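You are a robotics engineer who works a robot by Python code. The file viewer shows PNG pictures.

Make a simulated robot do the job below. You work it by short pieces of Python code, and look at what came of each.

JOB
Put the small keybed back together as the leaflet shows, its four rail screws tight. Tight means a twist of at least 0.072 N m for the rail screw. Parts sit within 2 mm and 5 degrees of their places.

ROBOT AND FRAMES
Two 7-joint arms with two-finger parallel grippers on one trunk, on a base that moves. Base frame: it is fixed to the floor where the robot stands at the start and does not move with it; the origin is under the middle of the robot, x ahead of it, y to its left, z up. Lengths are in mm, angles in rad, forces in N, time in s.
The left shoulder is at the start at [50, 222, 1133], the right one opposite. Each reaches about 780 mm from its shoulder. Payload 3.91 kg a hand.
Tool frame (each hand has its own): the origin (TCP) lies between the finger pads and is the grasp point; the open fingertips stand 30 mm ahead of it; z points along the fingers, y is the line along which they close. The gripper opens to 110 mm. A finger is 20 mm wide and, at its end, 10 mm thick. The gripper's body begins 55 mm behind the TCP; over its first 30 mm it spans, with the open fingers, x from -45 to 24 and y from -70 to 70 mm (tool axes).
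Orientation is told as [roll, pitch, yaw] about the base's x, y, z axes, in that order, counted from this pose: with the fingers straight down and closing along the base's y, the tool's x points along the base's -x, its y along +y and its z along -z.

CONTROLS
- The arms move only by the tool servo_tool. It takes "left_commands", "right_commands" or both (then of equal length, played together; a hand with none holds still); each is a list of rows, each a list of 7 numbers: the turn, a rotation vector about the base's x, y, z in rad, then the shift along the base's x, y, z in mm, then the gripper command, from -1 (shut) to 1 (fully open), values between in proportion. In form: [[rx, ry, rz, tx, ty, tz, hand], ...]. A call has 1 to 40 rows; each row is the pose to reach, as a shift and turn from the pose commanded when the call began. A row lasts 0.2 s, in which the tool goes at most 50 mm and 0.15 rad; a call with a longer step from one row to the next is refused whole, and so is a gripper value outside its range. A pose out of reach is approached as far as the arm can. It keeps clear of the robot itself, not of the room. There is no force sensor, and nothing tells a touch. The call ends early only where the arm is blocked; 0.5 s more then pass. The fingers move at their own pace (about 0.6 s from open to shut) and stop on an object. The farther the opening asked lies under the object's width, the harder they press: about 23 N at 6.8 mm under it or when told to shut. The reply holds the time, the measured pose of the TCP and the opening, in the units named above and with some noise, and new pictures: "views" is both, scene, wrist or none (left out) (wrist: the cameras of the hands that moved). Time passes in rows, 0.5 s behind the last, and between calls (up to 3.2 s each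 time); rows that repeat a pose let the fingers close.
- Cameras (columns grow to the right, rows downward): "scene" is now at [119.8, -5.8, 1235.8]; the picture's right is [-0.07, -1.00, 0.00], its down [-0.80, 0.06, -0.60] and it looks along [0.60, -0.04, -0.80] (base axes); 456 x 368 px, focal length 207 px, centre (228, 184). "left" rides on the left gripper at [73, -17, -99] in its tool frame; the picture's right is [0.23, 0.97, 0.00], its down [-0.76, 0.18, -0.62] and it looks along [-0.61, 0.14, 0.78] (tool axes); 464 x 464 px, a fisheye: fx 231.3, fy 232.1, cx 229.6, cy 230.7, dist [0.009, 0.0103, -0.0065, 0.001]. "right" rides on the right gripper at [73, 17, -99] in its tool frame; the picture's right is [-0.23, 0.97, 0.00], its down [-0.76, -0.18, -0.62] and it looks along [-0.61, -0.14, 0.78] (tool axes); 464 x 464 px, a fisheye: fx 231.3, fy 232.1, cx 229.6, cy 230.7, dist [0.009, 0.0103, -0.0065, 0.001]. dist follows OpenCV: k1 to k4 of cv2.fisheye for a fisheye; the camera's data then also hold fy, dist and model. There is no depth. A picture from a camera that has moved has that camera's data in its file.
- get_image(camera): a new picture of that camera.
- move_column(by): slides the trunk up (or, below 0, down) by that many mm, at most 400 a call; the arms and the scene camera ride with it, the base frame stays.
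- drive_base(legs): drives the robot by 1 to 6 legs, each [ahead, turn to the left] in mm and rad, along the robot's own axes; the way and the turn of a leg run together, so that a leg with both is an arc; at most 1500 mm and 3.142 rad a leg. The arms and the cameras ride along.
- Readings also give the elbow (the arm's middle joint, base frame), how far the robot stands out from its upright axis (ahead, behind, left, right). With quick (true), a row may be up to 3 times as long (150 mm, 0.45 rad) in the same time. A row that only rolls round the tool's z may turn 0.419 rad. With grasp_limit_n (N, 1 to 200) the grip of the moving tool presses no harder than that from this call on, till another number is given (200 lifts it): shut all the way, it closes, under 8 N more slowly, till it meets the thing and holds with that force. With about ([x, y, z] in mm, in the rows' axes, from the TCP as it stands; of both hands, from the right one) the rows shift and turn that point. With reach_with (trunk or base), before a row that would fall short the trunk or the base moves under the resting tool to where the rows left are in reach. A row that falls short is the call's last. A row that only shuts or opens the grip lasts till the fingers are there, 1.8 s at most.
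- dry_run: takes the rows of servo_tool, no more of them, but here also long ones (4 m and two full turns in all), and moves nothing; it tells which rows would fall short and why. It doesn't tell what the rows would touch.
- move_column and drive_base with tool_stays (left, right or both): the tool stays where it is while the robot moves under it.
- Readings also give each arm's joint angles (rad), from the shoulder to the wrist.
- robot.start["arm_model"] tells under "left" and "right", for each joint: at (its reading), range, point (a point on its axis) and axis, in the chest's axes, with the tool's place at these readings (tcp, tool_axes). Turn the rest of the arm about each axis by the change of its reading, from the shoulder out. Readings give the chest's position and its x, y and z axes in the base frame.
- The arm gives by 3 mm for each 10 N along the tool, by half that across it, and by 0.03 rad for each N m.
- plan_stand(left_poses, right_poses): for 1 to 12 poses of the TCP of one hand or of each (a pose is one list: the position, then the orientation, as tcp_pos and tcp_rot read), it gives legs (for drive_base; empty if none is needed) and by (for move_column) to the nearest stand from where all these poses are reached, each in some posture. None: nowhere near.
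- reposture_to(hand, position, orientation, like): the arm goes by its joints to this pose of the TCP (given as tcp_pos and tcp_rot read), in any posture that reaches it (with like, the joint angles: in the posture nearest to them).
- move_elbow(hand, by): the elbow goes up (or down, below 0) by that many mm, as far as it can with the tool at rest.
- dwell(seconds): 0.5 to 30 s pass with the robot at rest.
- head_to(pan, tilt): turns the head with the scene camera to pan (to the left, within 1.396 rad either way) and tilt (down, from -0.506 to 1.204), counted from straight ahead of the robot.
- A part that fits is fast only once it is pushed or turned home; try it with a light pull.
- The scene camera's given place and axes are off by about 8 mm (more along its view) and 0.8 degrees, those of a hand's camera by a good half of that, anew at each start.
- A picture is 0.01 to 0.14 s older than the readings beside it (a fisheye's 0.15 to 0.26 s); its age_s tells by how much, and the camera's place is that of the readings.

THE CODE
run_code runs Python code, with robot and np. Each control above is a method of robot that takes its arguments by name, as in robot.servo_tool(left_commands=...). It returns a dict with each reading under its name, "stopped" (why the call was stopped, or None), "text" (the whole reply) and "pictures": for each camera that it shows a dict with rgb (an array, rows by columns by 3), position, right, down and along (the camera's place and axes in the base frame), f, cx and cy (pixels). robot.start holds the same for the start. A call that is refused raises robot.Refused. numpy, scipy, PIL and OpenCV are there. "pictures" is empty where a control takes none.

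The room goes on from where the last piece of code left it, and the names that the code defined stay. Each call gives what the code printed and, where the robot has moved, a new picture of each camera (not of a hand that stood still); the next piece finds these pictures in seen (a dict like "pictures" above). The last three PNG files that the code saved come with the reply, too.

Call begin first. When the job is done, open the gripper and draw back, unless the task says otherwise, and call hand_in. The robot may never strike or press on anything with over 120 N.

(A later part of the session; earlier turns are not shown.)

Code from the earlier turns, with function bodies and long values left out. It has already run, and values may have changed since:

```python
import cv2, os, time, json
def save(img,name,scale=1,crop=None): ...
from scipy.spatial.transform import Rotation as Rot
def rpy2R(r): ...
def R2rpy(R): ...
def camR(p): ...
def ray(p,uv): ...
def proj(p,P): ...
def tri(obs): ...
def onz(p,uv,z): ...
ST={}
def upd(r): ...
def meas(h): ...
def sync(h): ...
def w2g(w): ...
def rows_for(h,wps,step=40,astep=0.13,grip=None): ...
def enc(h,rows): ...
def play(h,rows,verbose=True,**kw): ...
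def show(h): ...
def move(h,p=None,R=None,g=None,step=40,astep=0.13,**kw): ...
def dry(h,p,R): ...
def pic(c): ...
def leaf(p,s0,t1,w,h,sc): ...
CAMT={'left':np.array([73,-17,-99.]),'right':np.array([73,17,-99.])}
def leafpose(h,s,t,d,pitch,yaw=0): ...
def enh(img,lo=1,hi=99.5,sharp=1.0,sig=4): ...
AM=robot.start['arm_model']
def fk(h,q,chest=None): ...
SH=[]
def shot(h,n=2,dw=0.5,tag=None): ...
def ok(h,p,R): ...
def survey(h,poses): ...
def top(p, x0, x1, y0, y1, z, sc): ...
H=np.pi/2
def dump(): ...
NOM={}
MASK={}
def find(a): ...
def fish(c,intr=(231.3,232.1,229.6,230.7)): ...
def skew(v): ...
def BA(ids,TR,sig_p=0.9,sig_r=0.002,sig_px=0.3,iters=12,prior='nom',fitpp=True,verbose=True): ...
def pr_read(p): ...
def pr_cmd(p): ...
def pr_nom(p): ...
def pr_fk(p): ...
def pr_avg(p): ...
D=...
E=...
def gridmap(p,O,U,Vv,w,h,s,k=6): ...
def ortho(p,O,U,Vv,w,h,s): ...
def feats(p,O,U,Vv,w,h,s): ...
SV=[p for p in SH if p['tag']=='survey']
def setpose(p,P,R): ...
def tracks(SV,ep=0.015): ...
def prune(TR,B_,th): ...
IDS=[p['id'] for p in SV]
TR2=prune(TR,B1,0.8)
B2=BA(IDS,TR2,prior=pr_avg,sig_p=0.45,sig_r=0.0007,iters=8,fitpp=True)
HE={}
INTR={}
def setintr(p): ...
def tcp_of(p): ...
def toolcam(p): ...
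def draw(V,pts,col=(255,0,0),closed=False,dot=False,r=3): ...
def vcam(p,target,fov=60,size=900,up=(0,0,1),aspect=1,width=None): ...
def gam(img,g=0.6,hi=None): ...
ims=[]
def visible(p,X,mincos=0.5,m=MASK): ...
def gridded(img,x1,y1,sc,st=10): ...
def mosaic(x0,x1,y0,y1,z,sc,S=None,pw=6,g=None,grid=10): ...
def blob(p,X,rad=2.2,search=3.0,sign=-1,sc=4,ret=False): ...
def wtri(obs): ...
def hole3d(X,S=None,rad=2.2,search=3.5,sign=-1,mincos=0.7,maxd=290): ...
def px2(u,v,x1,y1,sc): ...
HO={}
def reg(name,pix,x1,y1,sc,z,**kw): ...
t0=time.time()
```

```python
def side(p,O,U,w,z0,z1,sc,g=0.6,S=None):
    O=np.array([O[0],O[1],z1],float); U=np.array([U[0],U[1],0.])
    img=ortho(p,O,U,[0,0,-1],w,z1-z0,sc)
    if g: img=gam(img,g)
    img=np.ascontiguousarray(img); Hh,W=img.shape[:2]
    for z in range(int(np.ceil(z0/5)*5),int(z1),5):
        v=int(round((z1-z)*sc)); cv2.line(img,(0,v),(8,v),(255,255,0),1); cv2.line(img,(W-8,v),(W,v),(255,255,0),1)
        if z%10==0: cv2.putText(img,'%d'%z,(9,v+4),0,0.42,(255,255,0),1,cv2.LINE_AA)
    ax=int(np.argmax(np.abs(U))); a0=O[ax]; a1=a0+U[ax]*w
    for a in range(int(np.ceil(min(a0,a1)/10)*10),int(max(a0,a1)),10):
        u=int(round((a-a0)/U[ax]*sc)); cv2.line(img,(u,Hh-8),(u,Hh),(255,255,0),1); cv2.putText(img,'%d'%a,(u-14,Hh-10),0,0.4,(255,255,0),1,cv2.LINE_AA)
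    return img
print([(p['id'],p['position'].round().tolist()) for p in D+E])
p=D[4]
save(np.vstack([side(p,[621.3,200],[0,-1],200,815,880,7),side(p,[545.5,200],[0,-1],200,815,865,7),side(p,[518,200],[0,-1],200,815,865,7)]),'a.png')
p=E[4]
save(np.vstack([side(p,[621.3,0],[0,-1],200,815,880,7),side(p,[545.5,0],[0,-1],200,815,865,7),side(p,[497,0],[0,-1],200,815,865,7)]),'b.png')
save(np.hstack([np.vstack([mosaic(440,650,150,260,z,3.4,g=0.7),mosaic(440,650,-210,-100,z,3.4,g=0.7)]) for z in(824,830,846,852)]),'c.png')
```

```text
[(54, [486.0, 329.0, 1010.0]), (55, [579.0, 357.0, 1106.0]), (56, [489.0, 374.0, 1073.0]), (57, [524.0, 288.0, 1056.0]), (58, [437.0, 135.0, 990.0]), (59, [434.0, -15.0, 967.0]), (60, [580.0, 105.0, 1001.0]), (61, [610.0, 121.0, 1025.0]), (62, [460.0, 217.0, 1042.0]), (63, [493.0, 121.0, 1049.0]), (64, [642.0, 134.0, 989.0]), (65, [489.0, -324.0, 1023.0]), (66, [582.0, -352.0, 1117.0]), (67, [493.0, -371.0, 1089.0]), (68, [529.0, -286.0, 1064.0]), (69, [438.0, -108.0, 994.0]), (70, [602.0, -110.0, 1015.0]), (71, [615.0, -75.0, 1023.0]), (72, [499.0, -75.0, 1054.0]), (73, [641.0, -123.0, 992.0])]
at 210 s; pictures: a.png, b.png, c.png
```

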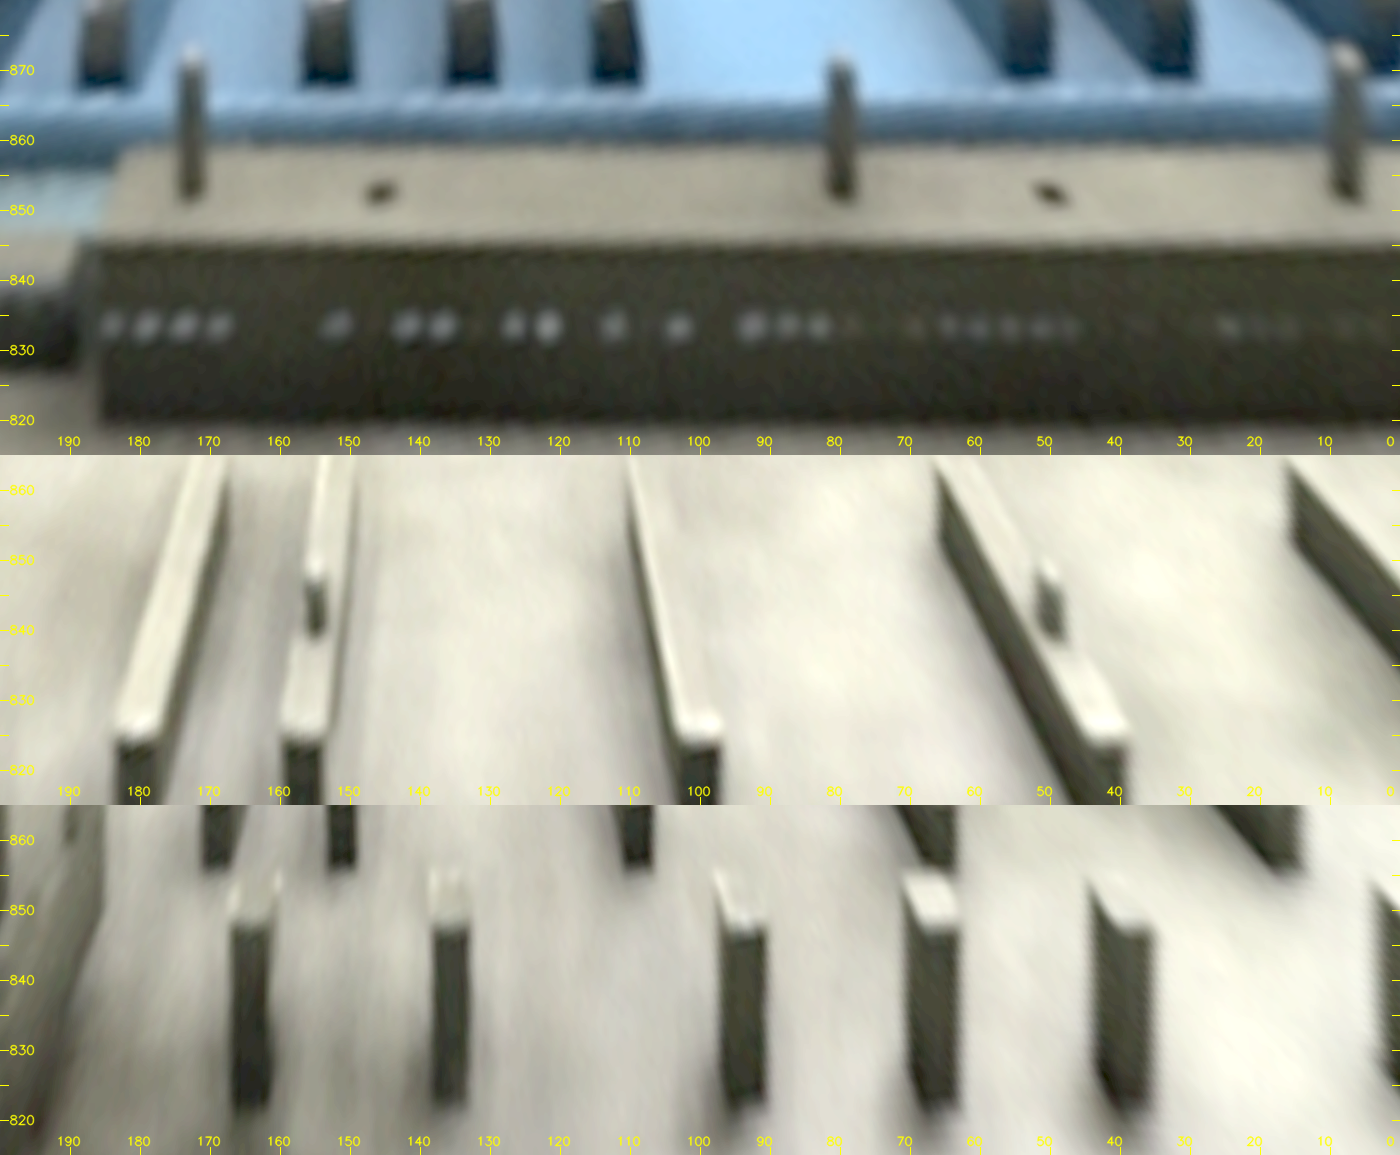

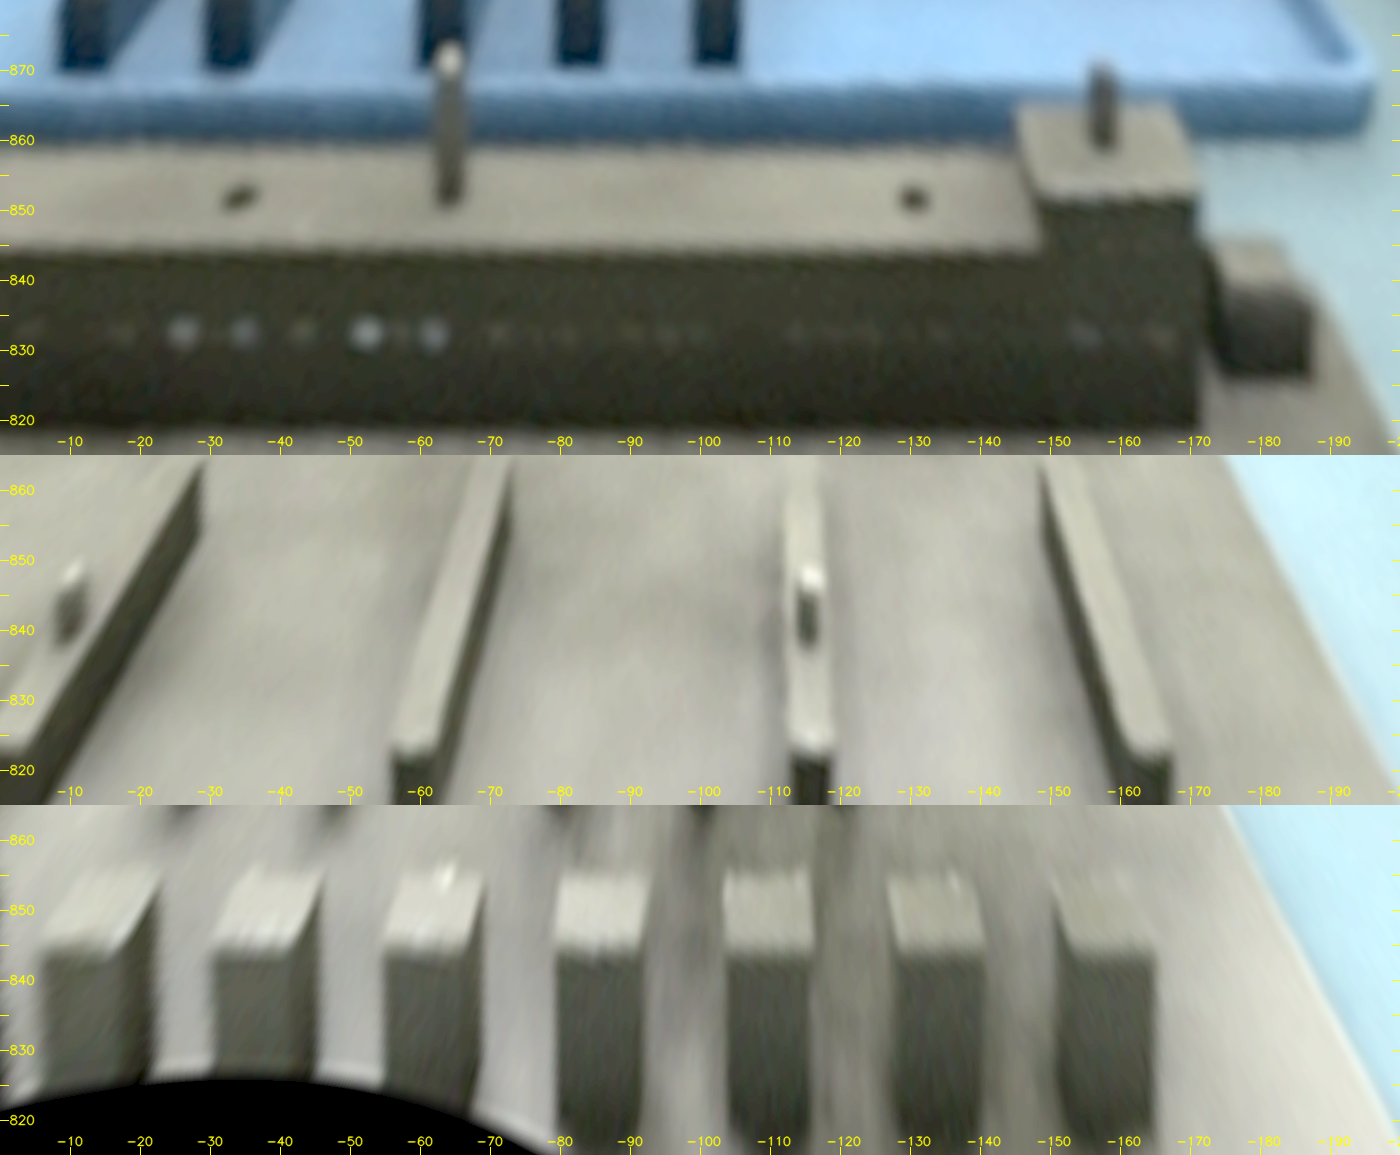

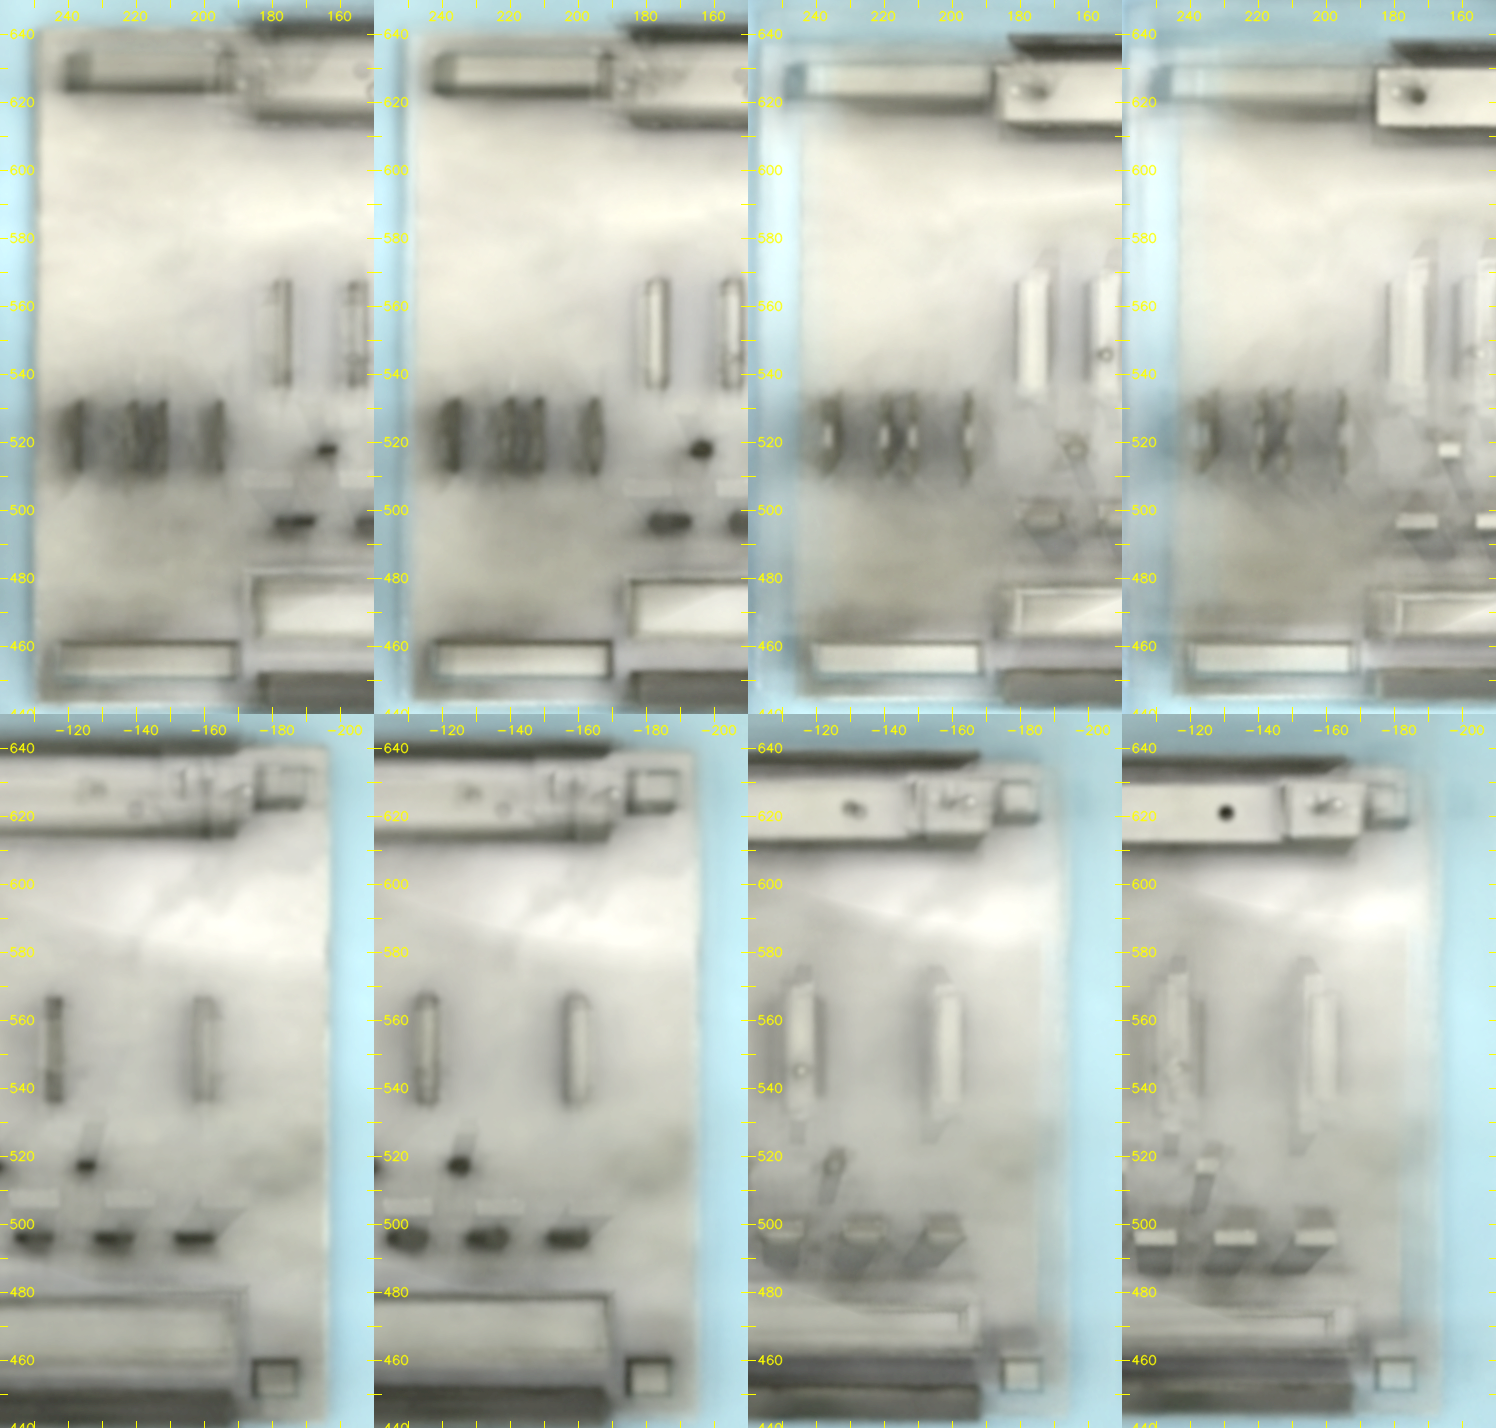

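```python
def tomo(ax,a0,a1,b0,b1,z0,z1,sc=10,S=None,maxd=300,nb=5,ret=False):
    # slice axis ax ('x' or 'y') from a0..a1, averaged over other axis b0..b1
    U=np.array([1.,0,0]) if ax=='x' else np.array([0,1.,0]); Wd=np.array([0,1.,0]) if ax=='x' else np.array([1.,0,0])
    sg=np.sign(a1-a0); acc=0; ws=1e-9; c=U*(a0+a1)/2+Wd*(b0+b1)/2+[0,0,(z0+z1)/2]; n=0; angs=[]
    L=[]
    for p in (S or SV):
        d=c-p['position']
        if np.linalg.norm(d)>maxd or not visible(p,c,0.3) or abs(d@Wd)>1.0*np.hypot(d@U,d[2]): continue
        L.append((p,np.arctan2(d@U,-d[2])))
    an=np.array([l[1] for l in L])
    for p,a in L:
        g=np.log(p['rgb'].astype(np.float32)+12); I=0; M=1
        for b in np.linspace(b0,b1,nb):
            G=gridmap(p,U*a0+Wd*b+[0,0,z1],U*sg,[0,0,-1],abs(a1-a0),z1-z0,sc,k=12)
            I=I+cv2.remap(g,G[...,0],G[...,1],cv2.INTER_CUBIC)/nb; M=M*(cv2.remap(p.get('mask',MASK[p['name']]),G[...,0],G[...,1],cv2.INTER_NEAREST)>0)
        I=cv2.GaussianBlur(I,(0,0),sc*0.15); gm=np.sqrt((cv2.Sobel(I,-1,1,0)**2+cv2.Sobel(I,-1,0,1)**2).sum(2))*sc/8
        gm=np.sqrt(gm+0.01); gm=np.maximum(gm-cv2.GaussianBlur(gm,(0,0),sc*0.8),0)
        w=M/np.sum(np.exp(-((an-a)/0.12)**2))
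        acc=acc+gm*w; ws=ws+w
    T=acc/np.maximum(ws,0.5*ws.max()); img=cv2.cvtColor((np.clip(T/np.percentile(T,99.9),0,1)**1.3*255).astype(np.uint8),cv2.COLOR_GRAY2RGB); Hh,W=T.shape
    for z in range(int(np.ceil(z0/5)*5),int(z1),5):
        v=int(round((z1-z)*sc)); cv2.line(img,(0,v),(8,v),(255,255,0),1); cv2.putText(img,'%d'%z,(9,v+4),0,0.42,(255,255,0),1,cv2.LINE_AA)
    for a in range(int(np.ceil(min(a0,a1)/10)*10),int(max(a0,a1)),10):
        u=int(round((a-a0)*sg*sc)); cv2.line(img,(u,Hh-8),(u,Hh),(255,255,0),1); cv2.putText(img,'%d'%a,(u-14,Hh-10),0,0.4,(255,255,0),1,cv2.LINE_AA)
    mx=cv2.dilate(T,np.ones((int(sc*2.5)|1,int(sc*1.5)|1))); vv,uu=np.nonzero((T==mx)&(T>0.5*np.percentile(T,99.9)))
    o=np.argsort(-T[vv,uu])[:24]
    print(len(L),'views',np.round(np.degrees([an.min(),an.max()])),sorted([(round(a0+sg*uu[i]/sc,1),round(z1-vv[i]/sc,1),int(100*T[vv[i],uu[i]]/T.max())) for i in o]).__repr__().replace('np.float64',''))
    return img
t0=time.time()
save(np.vstack([tomo('x',430,510,-20,40,812,870,10),tomo('x',590,670,90,130,812,870,10)]),'a.png')
save(np.vstack([tomo('y',-245,-385,520,560,812,855,10),tomo('y',-395,-535,500,540,812,855,10),tomo('y',-395,-535,735,765,812,880,10)]),'b.png')
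print(time.time()-t0)
```

```text
16 views [-49.   3.] [((441.7), (822.7), 66), ((450.4), (824.4), 64), ((451.2), (846.0), 79), ((452.1), (826.3), 65), ((452.5), (831.5), 72), ((452.9), (847.9), 100), ((456.1), (834.9), 72), ((463.6), (841.4), 76), ((463.8), (855.7), 78), ((467.9), (844.4), 74), ((469.8), (860.4), 66), ((471.2), (847.5), 61), ((474.8), (864.3), 76), ((475.8), (851.4), 74), ((476.4), (865.3), 61), ((477.5), (829.5), 78), ((477.9), (853.1), 70), ((479.6), (835.3), 67), ((482.6), (869.7), 69), ((484.3), (858.3), 63), ((487.3), (860.9), 87), ((489.7), (862.9), 88), ((491.7), (864.6), 94), ((498.6), (869.7), 67)]
21 views [-25.  57.] [((612.9), (851.1), 85), ((613.8), (826.3), 51), ((617.2), (823.0), 47), ((618.2), (869.6), 47), ((618.9), (821.6), 48), ((628.7), (825.9), 46), ((628.9), (857.0), 45), ((629.8), (829.2), 46), ((630.6), (851.3), 100), ((632.4), (856.6), 53), ((632.5), (861.1), 48), ((633.0), (848.0), 49), ((633.5), (860.7), 48), ((635.1), (859.2), 46), ((636.0), (848.7), 49), ((636.5), (863.8), 46), ((637.8), (843.9), 52), ((638.9), (840.2), 52), ((643.3), (836.8), 48), ((667.9), (833.1), 49), ((668.6), (837.6), 46), ((669.5), (827.5), 54), ((669.6), (831.3), 46), ((669.6), (835.8), 63)]
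13 views [-52.  30.] [((-361.6), (834.0), 69), ((-360.6), (837.0), 69), ((-358.7), (835.4), 64), ((-353.2), (841.5), 56), ((-352.3), (839.6), 57), ((-349.2), (841.0), 100), ((-349.1), (844.0), 56), ((-347.7), (842.7), 85), ((-345.9), (846.0), 60), ((-345.4), (843.9), 57), ((-336.4), (849.0), 59), ((-332.0), (852.0), 66), ((-331.1), (839.0), 73), ((-328.6), (854.3), 56), ((-310.0), (832.8), 63), ((-294.3), (833.6), 62), ((-274.5), (850.5), 60), ((-273.5), (832.2), 91), ((-267.2), (848.4), 58), ((-262.0), (843.6), 66), ((-259.5), (846.1), 66), ((-256.4), (849.0), 56), ((-254.9), (833.2), 66), ((-253.8), (831.6), 57)]
11 views [-38.  14.] [((-534.3), (827.5), 44), ((-534.0), (830.0), 44), ((-533.4), (836.3), 87), ((-509.9), (835.4), 72), ((-477.6), (834.2), 84), ((-464.1), (821.0), 41), ((-459.8), (826.7), 40), ((-457.5), (838.1), 45), ((-456.4), (832.7), 73), ((-424.1), (833.8), 100), ((-408.8), (819.1), 40), ((-404.3), (838.4), 44), ((-402.8), (833.0), 66)]
3 views [-31.  13.] [((-525.3), (837.3), 64), ((-525.3), (875.8), 68), ((-525.3), (877.5), 69), ((-525.0), (839.9), 62), ((-525.0), (864.7), 60), ((-524.9), (863.0), 61), ((-502.3), (831.6), 62), ((-502.1), (829.6), 62), ((-474.9), (879.7), 78), ((-473.9), (875.7), 75), ((-473.3), (872.6), 97), ((-472.3), (868.6), 65), ((-471.5), (865.3), 64), ((-470.9), (861.0), 70), ((-468.7), (852.3), 60), ((-467.4), (879.6), 100), ((-465.4), (871.5), 71), ((-464.8), (869.3), 69), ((-463.0), (863.4), 62), ((-404.7), (863.7), 68), ((-399.4), (853.9), 59), ((-396.1), (879.1), 59), ((-395.4), (873.9), 84), ((-395.3), (876.9), 60)]
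22.408965826034546
at 210 s; pictures: a.png, b.png
```

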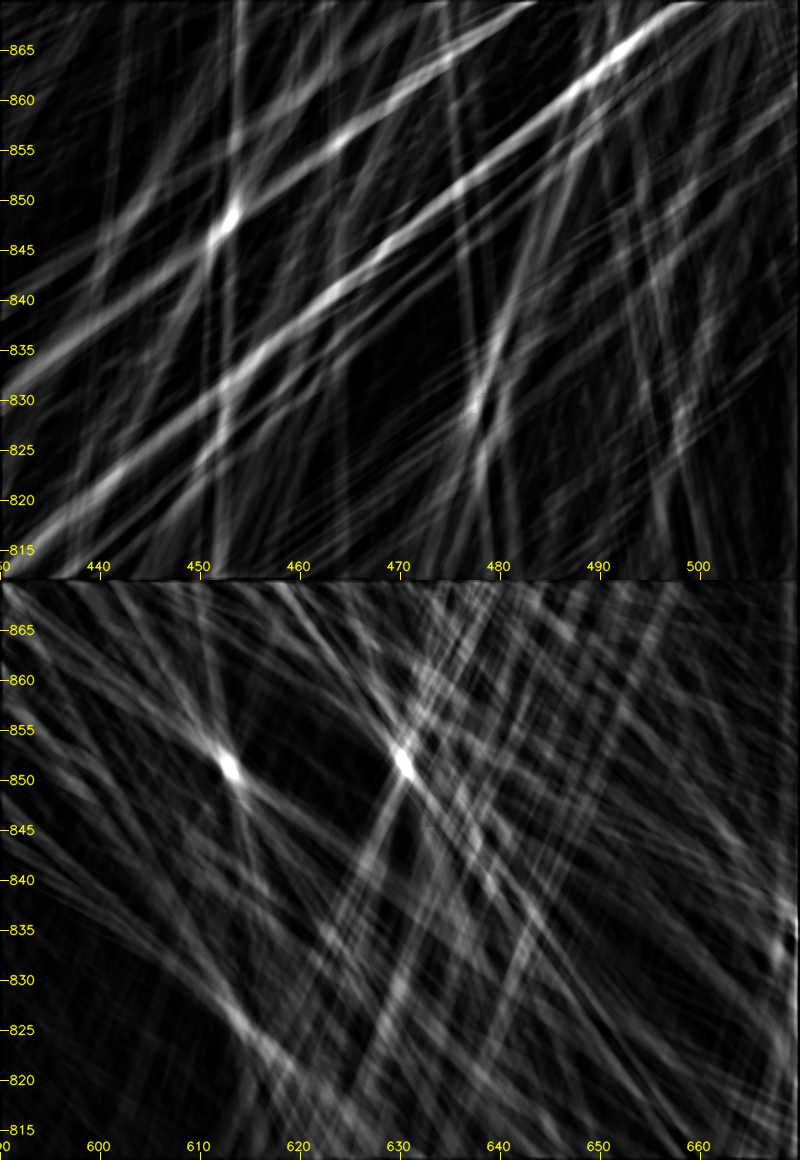

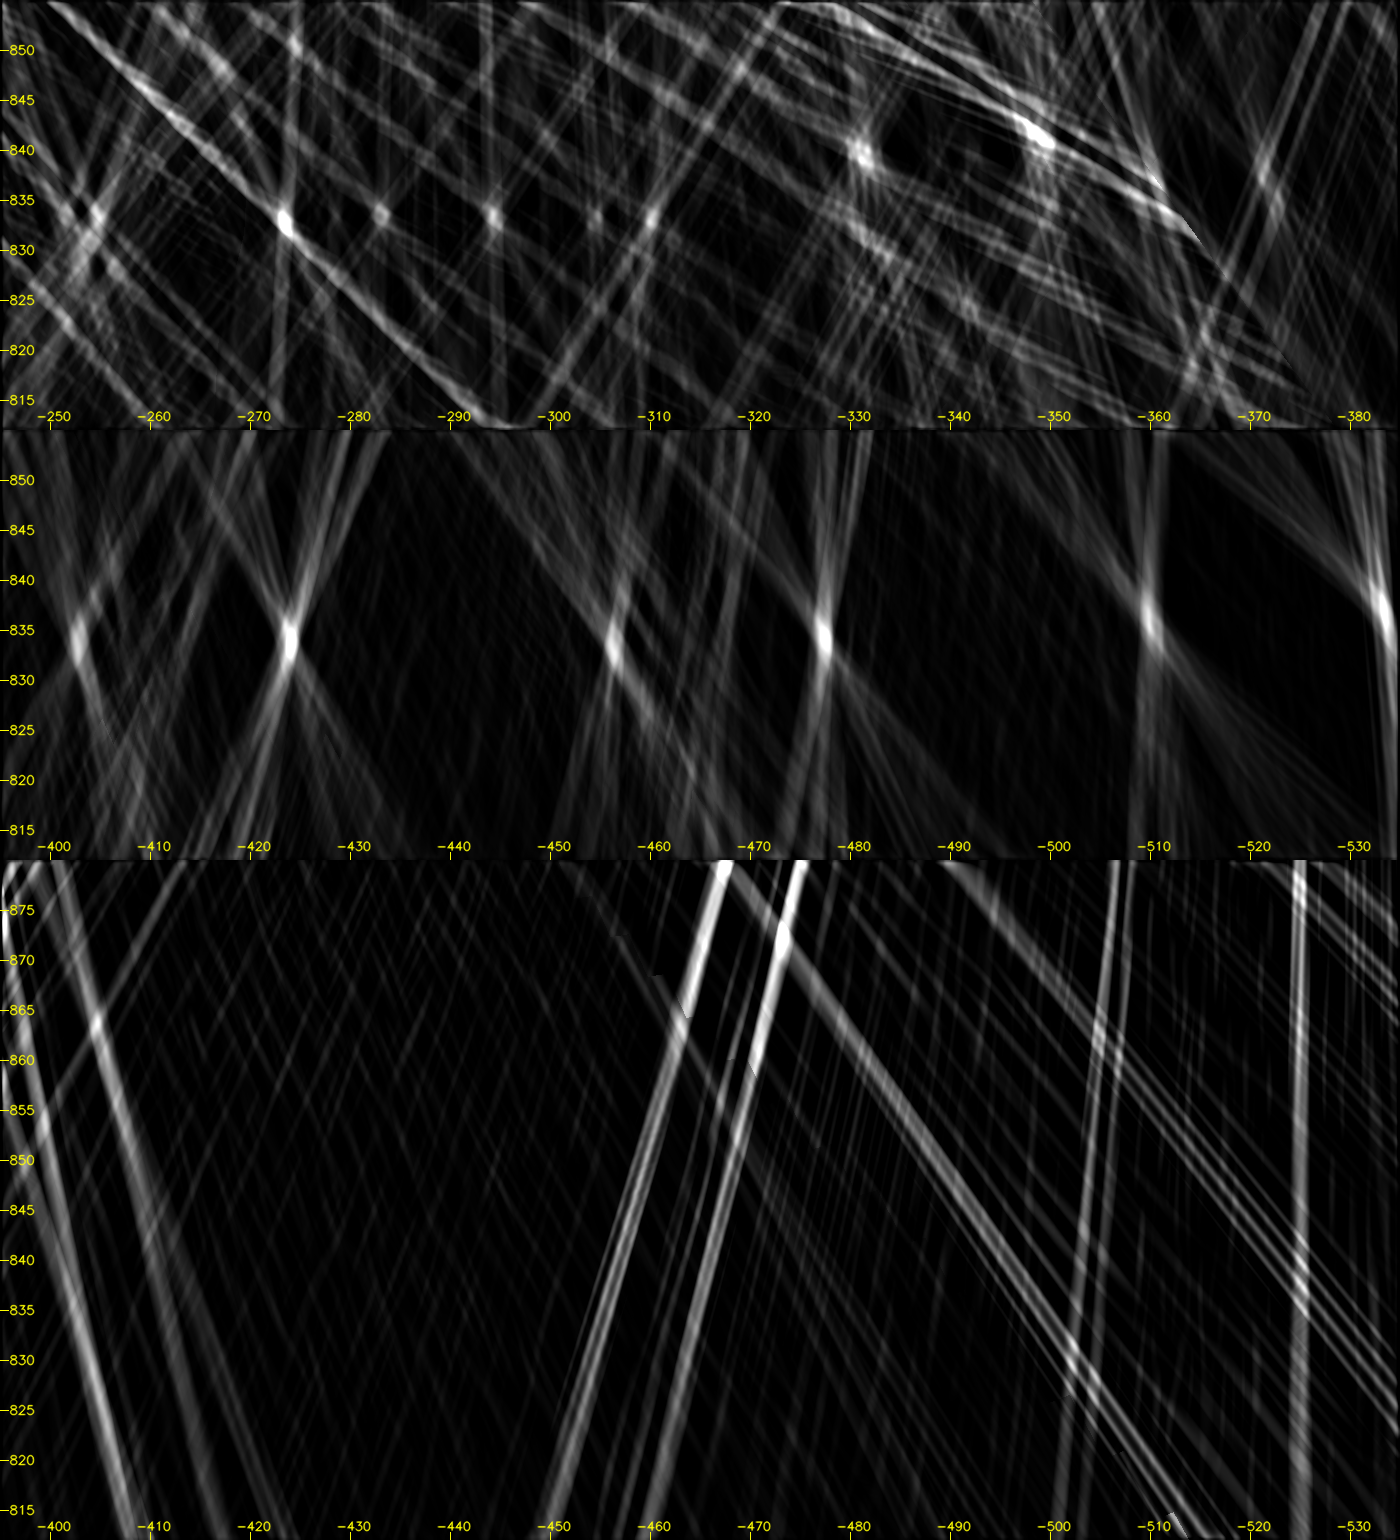

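```python
MAP=[dict(X=B2['X'][j],refs=[k for k,_ in t[1]]) for j,t in enumerate(TR2)]
BODY={}
for h in('left','right'):
    m=np.zeros((464,464),np.uint8); cv2.circle(m,(230,231),250,255,-1)
    poly=[(0,464),(0,330),(36,290),(50,262),(68,250),(118,260),(200,277),(304,285),(366,288),(390,335),(464,400),(464,464)] if h=='left' else [(0,464),(0,400),(62,328),(72,284),(138,279),(250,264),(330,249),(375,240),(398,295),(464,380),(464,464)]
    cv2.fillPoly(m,[np.array(poly)],0); m[:2]=0; m[:,:2]=0; m[:,-2:]=0; BODY[h]=m
HELD={'left':[],'right':[]}   # lists of (N,3) convex point sets in the tool frame
def box(x0,x1,y0,y1,z0,z1): return np.array([[x,y,z] for x in(x0,x1) for y in(y0,y1) for z in(z0,z1)],float)
def maskpts(m,q,Pts,val=0):
    Pts=np.array(Pts); d=Pts[:,None]-Pts[None]; i,j=np.unravel_index(np.linalg.norm(d,axis=2).argmax(),d.shape[:2])
    n=max(1,int(np.linalg.norm(d[i,j])/25))
    if len(Pts)==8 and n>1:
        c=Pts.reshape(2,2,2,3); L=[np.linalg.norm(c[1,0,0]-c[0,0,0]),np.linalg.norm(c[0,1,0]-c[0,0,0]),np.linalg.norm(c[0,0,1]-c[0,0,0])]; c=np.moveaxis(c,int(np.argmax(L)),0).reshape(2,4,3)
        parts=[np.vstack([c[0]+(c[1]-c[0])*k/n,c[0]+(c[1]-c[0])*(k+1)/n]) for k in range(n)]
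    else: parts=[Pts]
    for a in parts: cv2.fillConvexPoly(m,cv2.convexHull(np.round(proj(q,a)).astype(np.int32)),val)
def mkmask(p,held=True):
    h=p['name']; w=p['st'][h+'_width']/2; q=toolcam(p); m=BODY[h].copy()
    for s in(-1,1):
        maskpts(m,q,box(-11,11,s*(w-1),s*(w+11),-2,31)); maskpts(m,q,box(-12,12,s*(w-1),s*(w+19),-58,2))
    if held:
        for b in HELD[h]: maskpts(m,q,b)
    return m
def patch(p,X,half,sc=3):
    a=np.linspace(half,-half,int(round(2*half*sc))+1)
    c=np.array([[X[0]+sx*half,X[1]+sy*half,X[2]] for sx in(1,0,-1) for sy in(1,0,-1)]); uv=proj(p,c).reshape(3,3,2)
    t=np.linspace(-1,1,len(a)); Bq=np.c_[t*(t-1)/2,1-t*t,t*(t+1)/2]
    M=np.einsum('ia,jb,abk->ijk',Bq,Bq,uv).astype(np.float32)
    if 'g' not in p:
        g=np.log(p['rgb'].astype(np.float32).mean(2)+15); p['g']=g-cv2.GaussianBlur(g,(0,0),4)
    mk=p.get('mask',MASK[p['name']])
    if uv.min()<1 or uv.max()>462 or cv2.remap(mk,M[::3,::3,0],M[::3,::3,1],cv2.INTER_NEAREST).min()==0: return None
    return cv2.remap(p['g'],M[...,0],M[...,1],cv2.INTER_CUBIC)
def match(p,ref,X,half=5,srch=2.,sc=3):
    b=patch(p,X,half+srch,sc)
    if b is None: return None
    a=patch(ref,X,half,sc)
    if a is None: return None
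    r=cv2.matchTemplate(b,a,cv2.TM_CCOEFF_NORMED); v,u=np.unravel_index(r.argmax(),r.shape)
    if u in(0,r.shape[1]-1) or v in(0,r.shape[0]-1): return None
    Hs=np.array([[r[v+1,u]-2*r[v,u]+r[v-1,u],(r[v+1,u+1]-r[v+1,u-1]-r[v-1,u+1]+r[v-1,u-1])/4],[0,r[v,u+1]-2*r[v,u]+r[v,u-1]]]); Hs[1,0]=Hs[0,1]
    ev=np.linalg.eigvalsh(-Hs)
    if ev[0]<0.004 or ev[0]<0.12*ev[1]: return None
    d=-np.linalg.solve(Hs,[(r[v+1,u]-r[v-1,u])/2,(r[v,u+1]-r[v,u-1])/2])
    if np.abs(d).max()>1: return None
    return X+np.array([srch-(v+d[0])/sc,srch-(u+d[1])/sc,0]),r[v,u]
def localize(p,verbose=True,sig_p=0.5,sig_r=0.0008,maxd=300,srch=2.,zone=None):
    P0_,R0_=p['prior']; setpose(p,P0_,R0_); Xs=np.array([m['X'] for m in MAP]); D=Xs-P0_; d=np.linalg.norm(D,axis=1); obs=[]
    for j in np.nonzero((d<maxd)&(-D[:,2]/d>0.5))[0]:
        m=MAP[j]; X=m['X']; u=D[j]/d[j]
        if m.get('dead') or (zone is not None and not zone(X)): continue
        sc_=[((X-SH[k]['position'])@u/np.linalg.norm(X-SH[k]['position']),k) for k in m['refs'] if k!=p['id']]
        c,k=max(sc_)
        if c<0.88: continue
        r=match(p,SH[k],X,srch=srch)
        if r is not None and r[1]>0.8: obs.append((j,proj(p,r[0]),r[1]))
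    p['nloc']=len(obs)
    if len(obs)<4:
        if verbose: print('  loc: only',len(obs))
        return p
    X=Xs[[o[0] for o in obs]]; uv0=np.array([o[1] for o in obs]); x=np.zeros(6); I=INTR[p['name']]
    f=lambda x:(fish((X-P0_-x[:3])@(R0_@Rot.from_rotvec(x[3:]).as_matrix()),I)-uv0)
    st=np.r_[[1e-3]*3,[1e-6]*3]; Wp=1/np.r_[[sig_p]*3,[sig_r]*3]
    for it in range(10):
        e=f(x); en=np.linalg.norm(e,axis=1); w=np.repeat(1/np.sqrt(1+(en/max(0.3,2*0.6**it))**4),2)/(0.25*np.sqrt(max(1,len(obs)/15)))
        J=np.stack([(f(x+np.eye(6)[k]*st[k])-e).ravel()/st[k] for k in range(6)],1)*w[:,None]
        x-=np.linalg.solve(J.T@J+np.diag(Wp**2),J.T@(e.ravel()*w)+Wp**2*x)
    setpose(p,P0_+x[:3],R0_@Rot.from_rotvec(x[3:]).as_matrix()); p['inl']=[o[0] for o,e_ in zip(obs,en) if e_<0.5]
    if verbose: print('  loc id',p['id'],'n',len(obs),'inl',len(p['inl']),'med',round(float(np.median(en)),2),'d',x[:3],x[3:]*1000)
    return p
def look(h,n=2,dw=0.5,tag=None,loc=True,verbose=True,**kw):
    p=shot(h,n,dw,tag); setintr(p); t,R=pr_avg(p); p['prior']=(t+R@HE[h][0],R@HE[h][1]); setpose(p,*p['prior']); p['mask']=mkmask(p)
    if loc: localize(p,verbose,**kw)
    return p
F1=[]
for pos,rp in [([530,-60,905],[0,-0.45,0]),([480,-60,905],[0,0,0]),([470,-100,905],[0,0,-H]),([440,-100,905],[0,0,-3.14]),([470,-130,900],[0,-0.3,-3.14])]:
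    o,t=ok('right',pos,rp)
    if not o: print(t); continue
    if not F1: move('right',[530,-60,960],rp,verbose=False)
    move('right',pos,rp,verbose=False); t0=time.time(); p=look('right',n=4,tag='close'); F1.append(p); print(tcp_of(p)[0],time.time()-t0)
move('right',[500,-200,980],[0,0,-H])
save(tomo('x',430,510,-130,-70,812,870,12,S=SV+F1),'a.png')
save(np.vstack([gam(vcam(F1[0],[470,-120,830],size=1200,width=160,aspect=2)['rgb']),gam(vcam(F1[4],[470,-150,830],size=1200,width=120,aspect=2)['rgb'])]),'b.png')
```

```text
loc: only 1
[528.57 -61.97 904.39] 3.8815228939056396
  loc: only 1
[477.9  -60.54 905.26] 3.7879374027252197
  loc id 76 n 13 inl 5 med 0.73 d [-0.06 -0.18 -0.02] [ 0.02 -0.11  0.28]
[ 468.62 -101.61  905.36] 3.7708139419555664
  loc id 77 n 30 inl 17 med 0.48 d [-0.02 -0.23 -0.11] [-0.03  0.23 -0.1 ]
[ 438.58 -100.72  905.54] 4.221043348312378
  loc id 78 n 31 inl 18 med 0.39 d [ 0.3   0.48 -0.29] [ 0.09 -0.07 -0.78]
[ 468.48 -129.36  900.22] 4.1475677490234375
right t 227.7 pos [ 499.6 -199.8  981.5] rpy [0.006, -0.001, -1.571] w 109.9 err [-0.4  0.2  1.5] [-0.001, -0.006, -0.0]
19 views [-48.  24.] [((443.7), (848.8), 73), ((447.0), (842.8), 51), ((448.0), (865.2), 53), ((449.5), (869.5), 57), ((450.8), (856.0), 60), ((451.3), (825.3), 58), ((451.5), (864.2), 53), ((452.0), (827.6), 57), ((453.2), (848.6), 100), ((453.5), (858.5), 65), ((456.7), (850.9), 56), ((457.8), (835.3), 62), ((459.1), (831.2), 51), ((461.1), (838.6), 85), ((461.1), (869.0), 61), ((464.9), (861.1), 57), ((466.2), (858.0), 55), ((472.8), (869.7), 52), ((478.8), (854.2), 64), ((481.9), (869.7), 58), ((487.8), (861.6), 55), ((490.4), (864.0), 55), ((492.0), (865.2), 58), ((494.2), (852.0), 55)]
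at 228 s; pictures: scene, right, a.png, b.png
```

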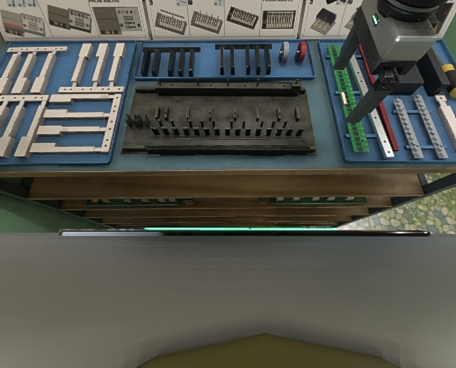

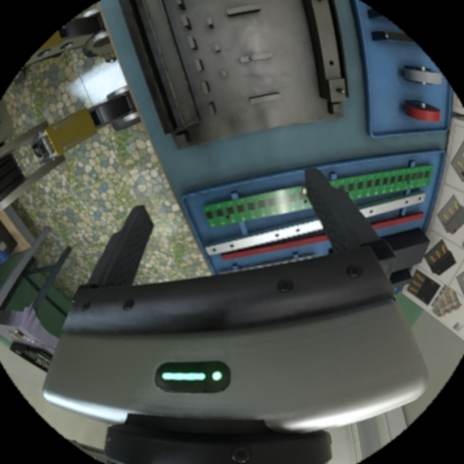

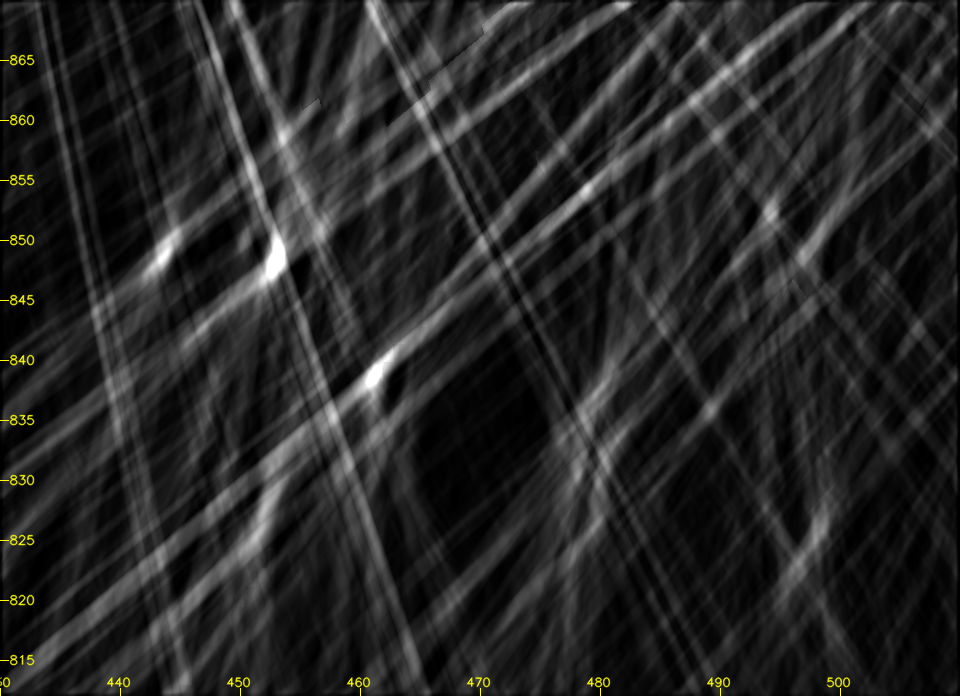

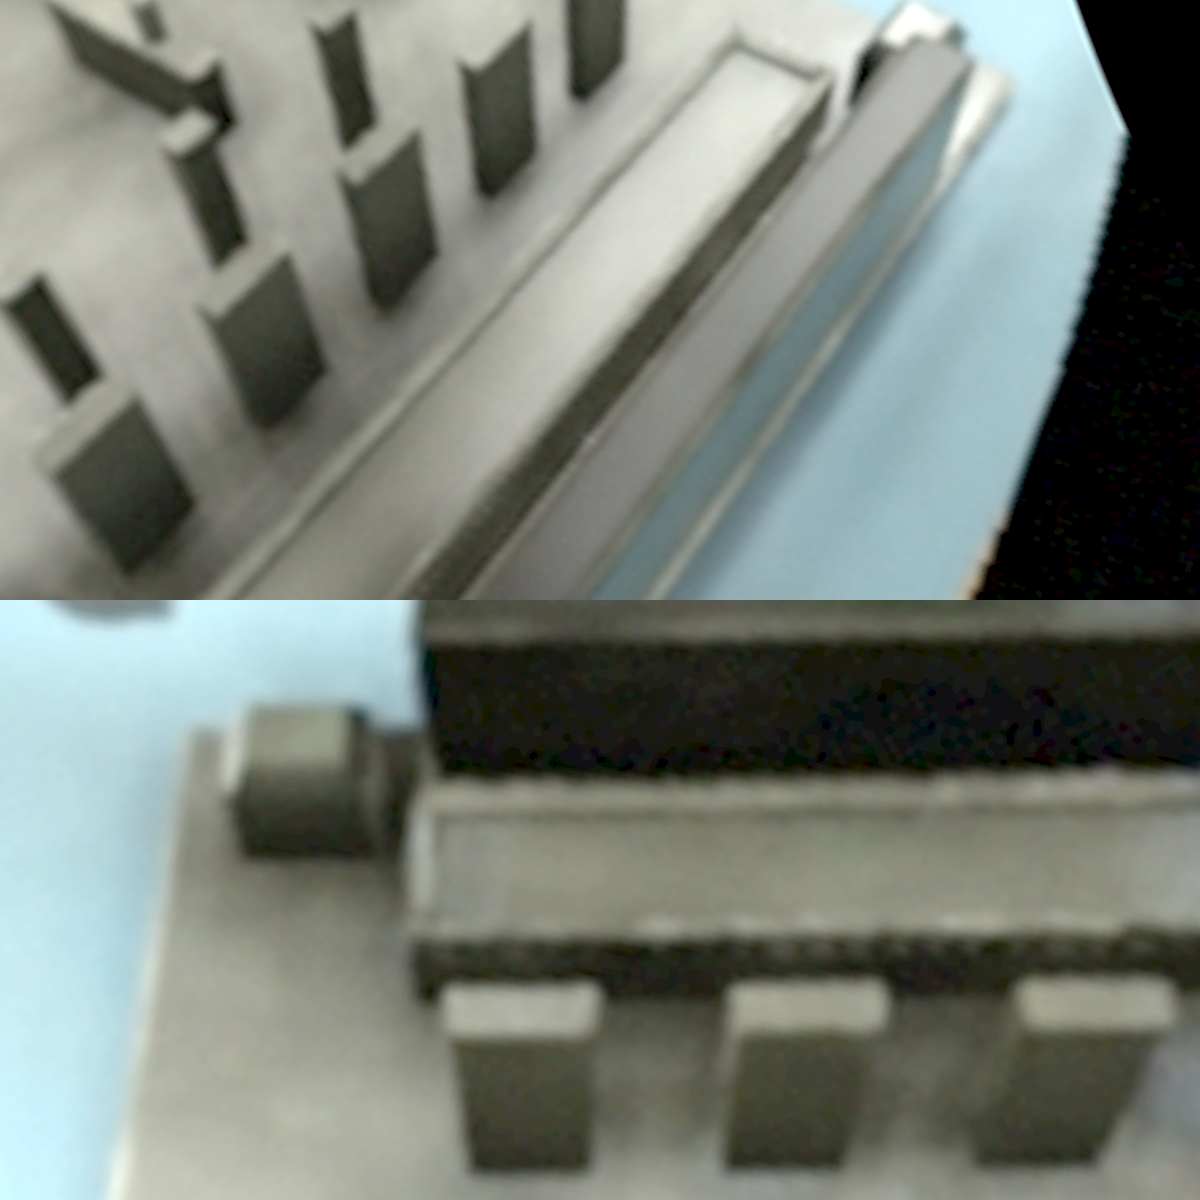

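```python
for h in('left','right'):
    S=[p for p in SV if p['name']==h]
    T=np.array([tcp_of(p)[0] for p in S]); Rt=[tcp_of(p)[1] for p in S]
    ch=np.array([p['st']['chest position'] for p in S]); tt=np.array([p['st']['trunk travel left (down, up)'] for p in S])
    print(h,'chest',ch.mean(0),ch.std(0),'z+travel',(ch[:,2]+tt[:,0]).std(), np.unique(tt[:,0]))
    print(np.unique(np.array([np.ravel(p['st']['chest axes']) for p in S]),axis=0)[:4].tolist())
    e1=np.array([pr_fk(p)[0] for p in S])-T
    e2=e1-ch+ch.mean(0)*[1,1,0]+ch*[0,0,1]
    er=np.array([pr_read(p)[0] for p in S])-T; en_=np.array([pr_nom(p)[0] for p in S])-T; ec=np.array([p['cmd'][0] for p in S])-T
    print('fk',e1.mean(0),e1.std(0),'fk fixed chest',e2.mean(0),e2.std(0),'read',er.mean(0),er.std(0),'nom',en_.mean(0),en_.std(0),'cmd',ec.mean(0),ec.std(0))
    for k in range(3): print(np.corrcoef([ch[:,k],e1[:,k],er[:,k],en_[:,k]]).round(2).tolist())
print(ST['trunk travel left (down, up)'],ST['chest position'])
```

```text
left chest [ 110.69    0.03 1135.12] [0.64 0.65 1.8 ] z+travel 1.4152415296540952 [-378. -376. -374.]
[[1.0, 0.0031, 0.0, -0.0031, 1.0, 0.0, 0.0, 0.0, 1.0]]
fk [-0.32  0.1   0.13] [0.78 0.77 0.65] fk fixed chest [-0.32  0.1   0.13] [0.3  0.35 0.65] read [-0.17  0.13  0.07] [0.61 0.56 0.53] nom [ 0.35  0.01 -0.09] [0.62 0.48 0.64] cmd [ 1.12 -0.1   1.18] [0.89 1.34 1.11]
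[[1.0, 0.93, 0.18, -0.06], [0.93, 1.0, 0.3, -0.16], [0.18, 0.3, 1.0, -0.38], [-0.06, -0.16, -0.38, 1.0]]
[[1.0, 0.89, -0.07, -0.21], [0.89, 1.0, -0.17, -0.06], [-0.07, -0.17, 1.0, -0.33], [-0.21, -0.06, -0.33, 1.0]]
[[1.0, 0.16, -0.06, -0.23], [0.16, 1.0, 0.04, -0.14], [-0.06, 0.04, 1.0, -0.01], [-0.23, -0.14, -0.01, 1.0]]
right chest [ 110.93    0.21 1135.32] [0.62 0.51 3.3 ] z+travel 1.651430356455327 [-381. -376. -374.]
[[1.0, 0.0031, -0.0001, -0.0031, 1.0, 0.0, 0.0001, 0.0, 1.0], [1.0, 0.0031, 0.0, -0.0031, 1.0, 0.0, 0.0, 0.0, 1.0]]
fk [ 0.13  0.41 -0.63] [0.64 0.61 0.59] fk fixed chest [ 0.13  0.41 -0.63] [0.27 0.4  0.59] read [-0.07  0.47 -0.5 ] [0.63 0.56 0.59] nom [-0.1  -0.64  0.52] [0.61 0.63 0.54] cmd [ 1.32  0.56 -0.87] [0.84 0.92 1.15]
[[1.0, 0.91, 0.15, -0.18], [0.91, 1.0, 0.13, -0.15], [0.15, 0.13, 1.0, 0.11], [-0.18, -0.15, 0.11, 1.0]]
[[1.0, 0.76, -0.05, 0.21], [0.76, 1.0, 0.01, 0.45], [-0.05, 0.01, 1.0, -0.01], [0.21, 0.45, -0.01, 1.0]]
[[1.0, 0.1, 0.08, -0.01], [0.1, 1.0, 0.1, 0.25], [0.08, 0.1, 1.0, -0.26], [-0.01, 0.25, -0.26, 1.0]]
[-393.0, 89.0] [109.9, 0.5, 1154.6]
at 228 s; pictures: none, as the robot has not moved
```

```python
CHEST=dict(xy=np.mean([p['st']['chest position'][:2] for p in SV],0),R=np.array([[1,0.0031,0],[-0.0031,1,0],[0,0,1.]]).T)
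FKP={'left':np.zeros(16),'right':np.zeros(16)}
def fkc(h,q,z,par=None,chest=None):
    par=FKP[h] if par is None else par; chest=chest or CHEST; m=AM[h]; R=np.eye(3); t=np.zeros(3)
    for i in range(7):
        a=np.array(m['axis'][i]); a=a/np.linalg.norm(a); c=np.array(m['point'][i])
        Ri=Rot.from_rotvec(a*(q[i]+par[i]/1000-m['at'][i])).as_matrix(); t=R@(c-Ri@c)+t; R=R@Ri
    Rt=R@Rot.from_matrix(np.array(m['tool_axes']).T).as_matrix(); p=R@np.array(m['tcp'])+t+par[7:10]+Rt@par[10:13]
    return chest['R']@p+np.r_[chest['xy'],z],chest['R']@Rt@Rot.from_rotvec(par[13:16]/1000).as_matrix()
from scipy.optimize import least_squares
for h in('left','right'):
    S=[p for p in SV if p['name']==h]; TT=[tcp_of(p) for p in S]
    def res(x):
        o=[]
        for p,(t,R) in zip(S,TT):
            a,b=fkc(h,p['st'][h+'_joint angles'],p['st']['chest position'][2],x); o.append(np.r_[(a-t)/[.3,.3,.6],Rot.from_matrix(b@R.T).as_rotvec()/0.0008])
        return np.r_[np.ravel(o),x/np.r_[[1.5]*7,[1.]*3,[0.5]*3,[1.5]*3]]
    s=least_squares(res,np.zeros(16),diff_step=None,max_nfev=4); FKP[h]=s.x; print(h,s.x,(s.fun[:-16].reshape(-1,6)*[.3,.3,.6,.8,.8,.8]).std(0))
BIAS={}
for h in('left','right'):
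    S=[p for p in SV if p['name']==h]; T=np.array([tcp_of(p)[0] for p in S])
    BIAS[h]=(np.array([pr_avg(p)[0] for p in S])-T).mean(0)
def pr_fuse(p):
    h=p['name']; s=p['st']; a,Ra=pr_avg(p); b,Rb=fkc(h,s[h+'_joint angles'],s['chest position'][2],chest=p.get('chest'))
    w=np.array([0.7,0.7,0.35])*p.get('wfk',1); return (a-BIAS[h])*(1-w)+b*w,Rot.from_matrix([Ra,Rb]).mean().as_matrix()
for h in('left','right'):
    S=[p for p in SV if p['name']==h]
    e=np.array([np.r_[pr_fuse(p)[0]-tcp_of(p)[0],Rot.from_matrix(pr_fuse(p)[1]@tcp_of(p)[1].T).as_rotvec()*1000] for p in S]); print(h,BIAS[h],e.mean(0),e.std(0))
B4=BA(IDS,prune(TR2,B2,0.6),prior=pr_fuse,sig_p=0.27,sig_r=0.0005,iters=7,fitpp=True)
print(np.abs(B4['P']-B2['P']).mean(0))
```

```text
left [ 0.33 -0.62  0.02 -0.45  0.02  0.06  0.01  0.05  0.01 -0.05  0.15 -0.07  0.25 -0.25  0.57 -0.01] [0.25 0.34 0.66 0.79 1.22 1.06]
right [-0.75  0.18  0.15 -0.53 -0.3  -0.54 -0.27 -0.13 -0.25  0.74  0.09  0.16 -0.15  0.15 -0.28 -0.27] [0.25 0.36 0.59 0.81 1.17 1.24]
left [ 0.09  0.07 -0.01] [-0.   -0.    0.    0.09 -0.02  0.03] [0.21 0.24 0.34 0.43 0.61 0.51]
right [-0.09 -0.08  0.01] [ 0.    0.   -0.   -0.14  0.01 -0.01] [0.22 0.32 0.35 0.44 0.62 0.7 ]
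med px 0.1588146663042434 in<1 1.0 
he [[ 2.89 -1.67 -6.23 -2.92 17.48  5.88]
 [ 4.13 -0.22 -5.86 -2.12  5.89  4.14]] 
dI [[ 0.05 -0.21  0.77  0.06]
 [-0.15 -0.41  0.76 -0.22]] 
prior res [0.19 0.23 0.28 0.19 0.31 0.36]
[0.14 0.09 0.16]
at 228 s; pictures: none, as the robot has not moved
```

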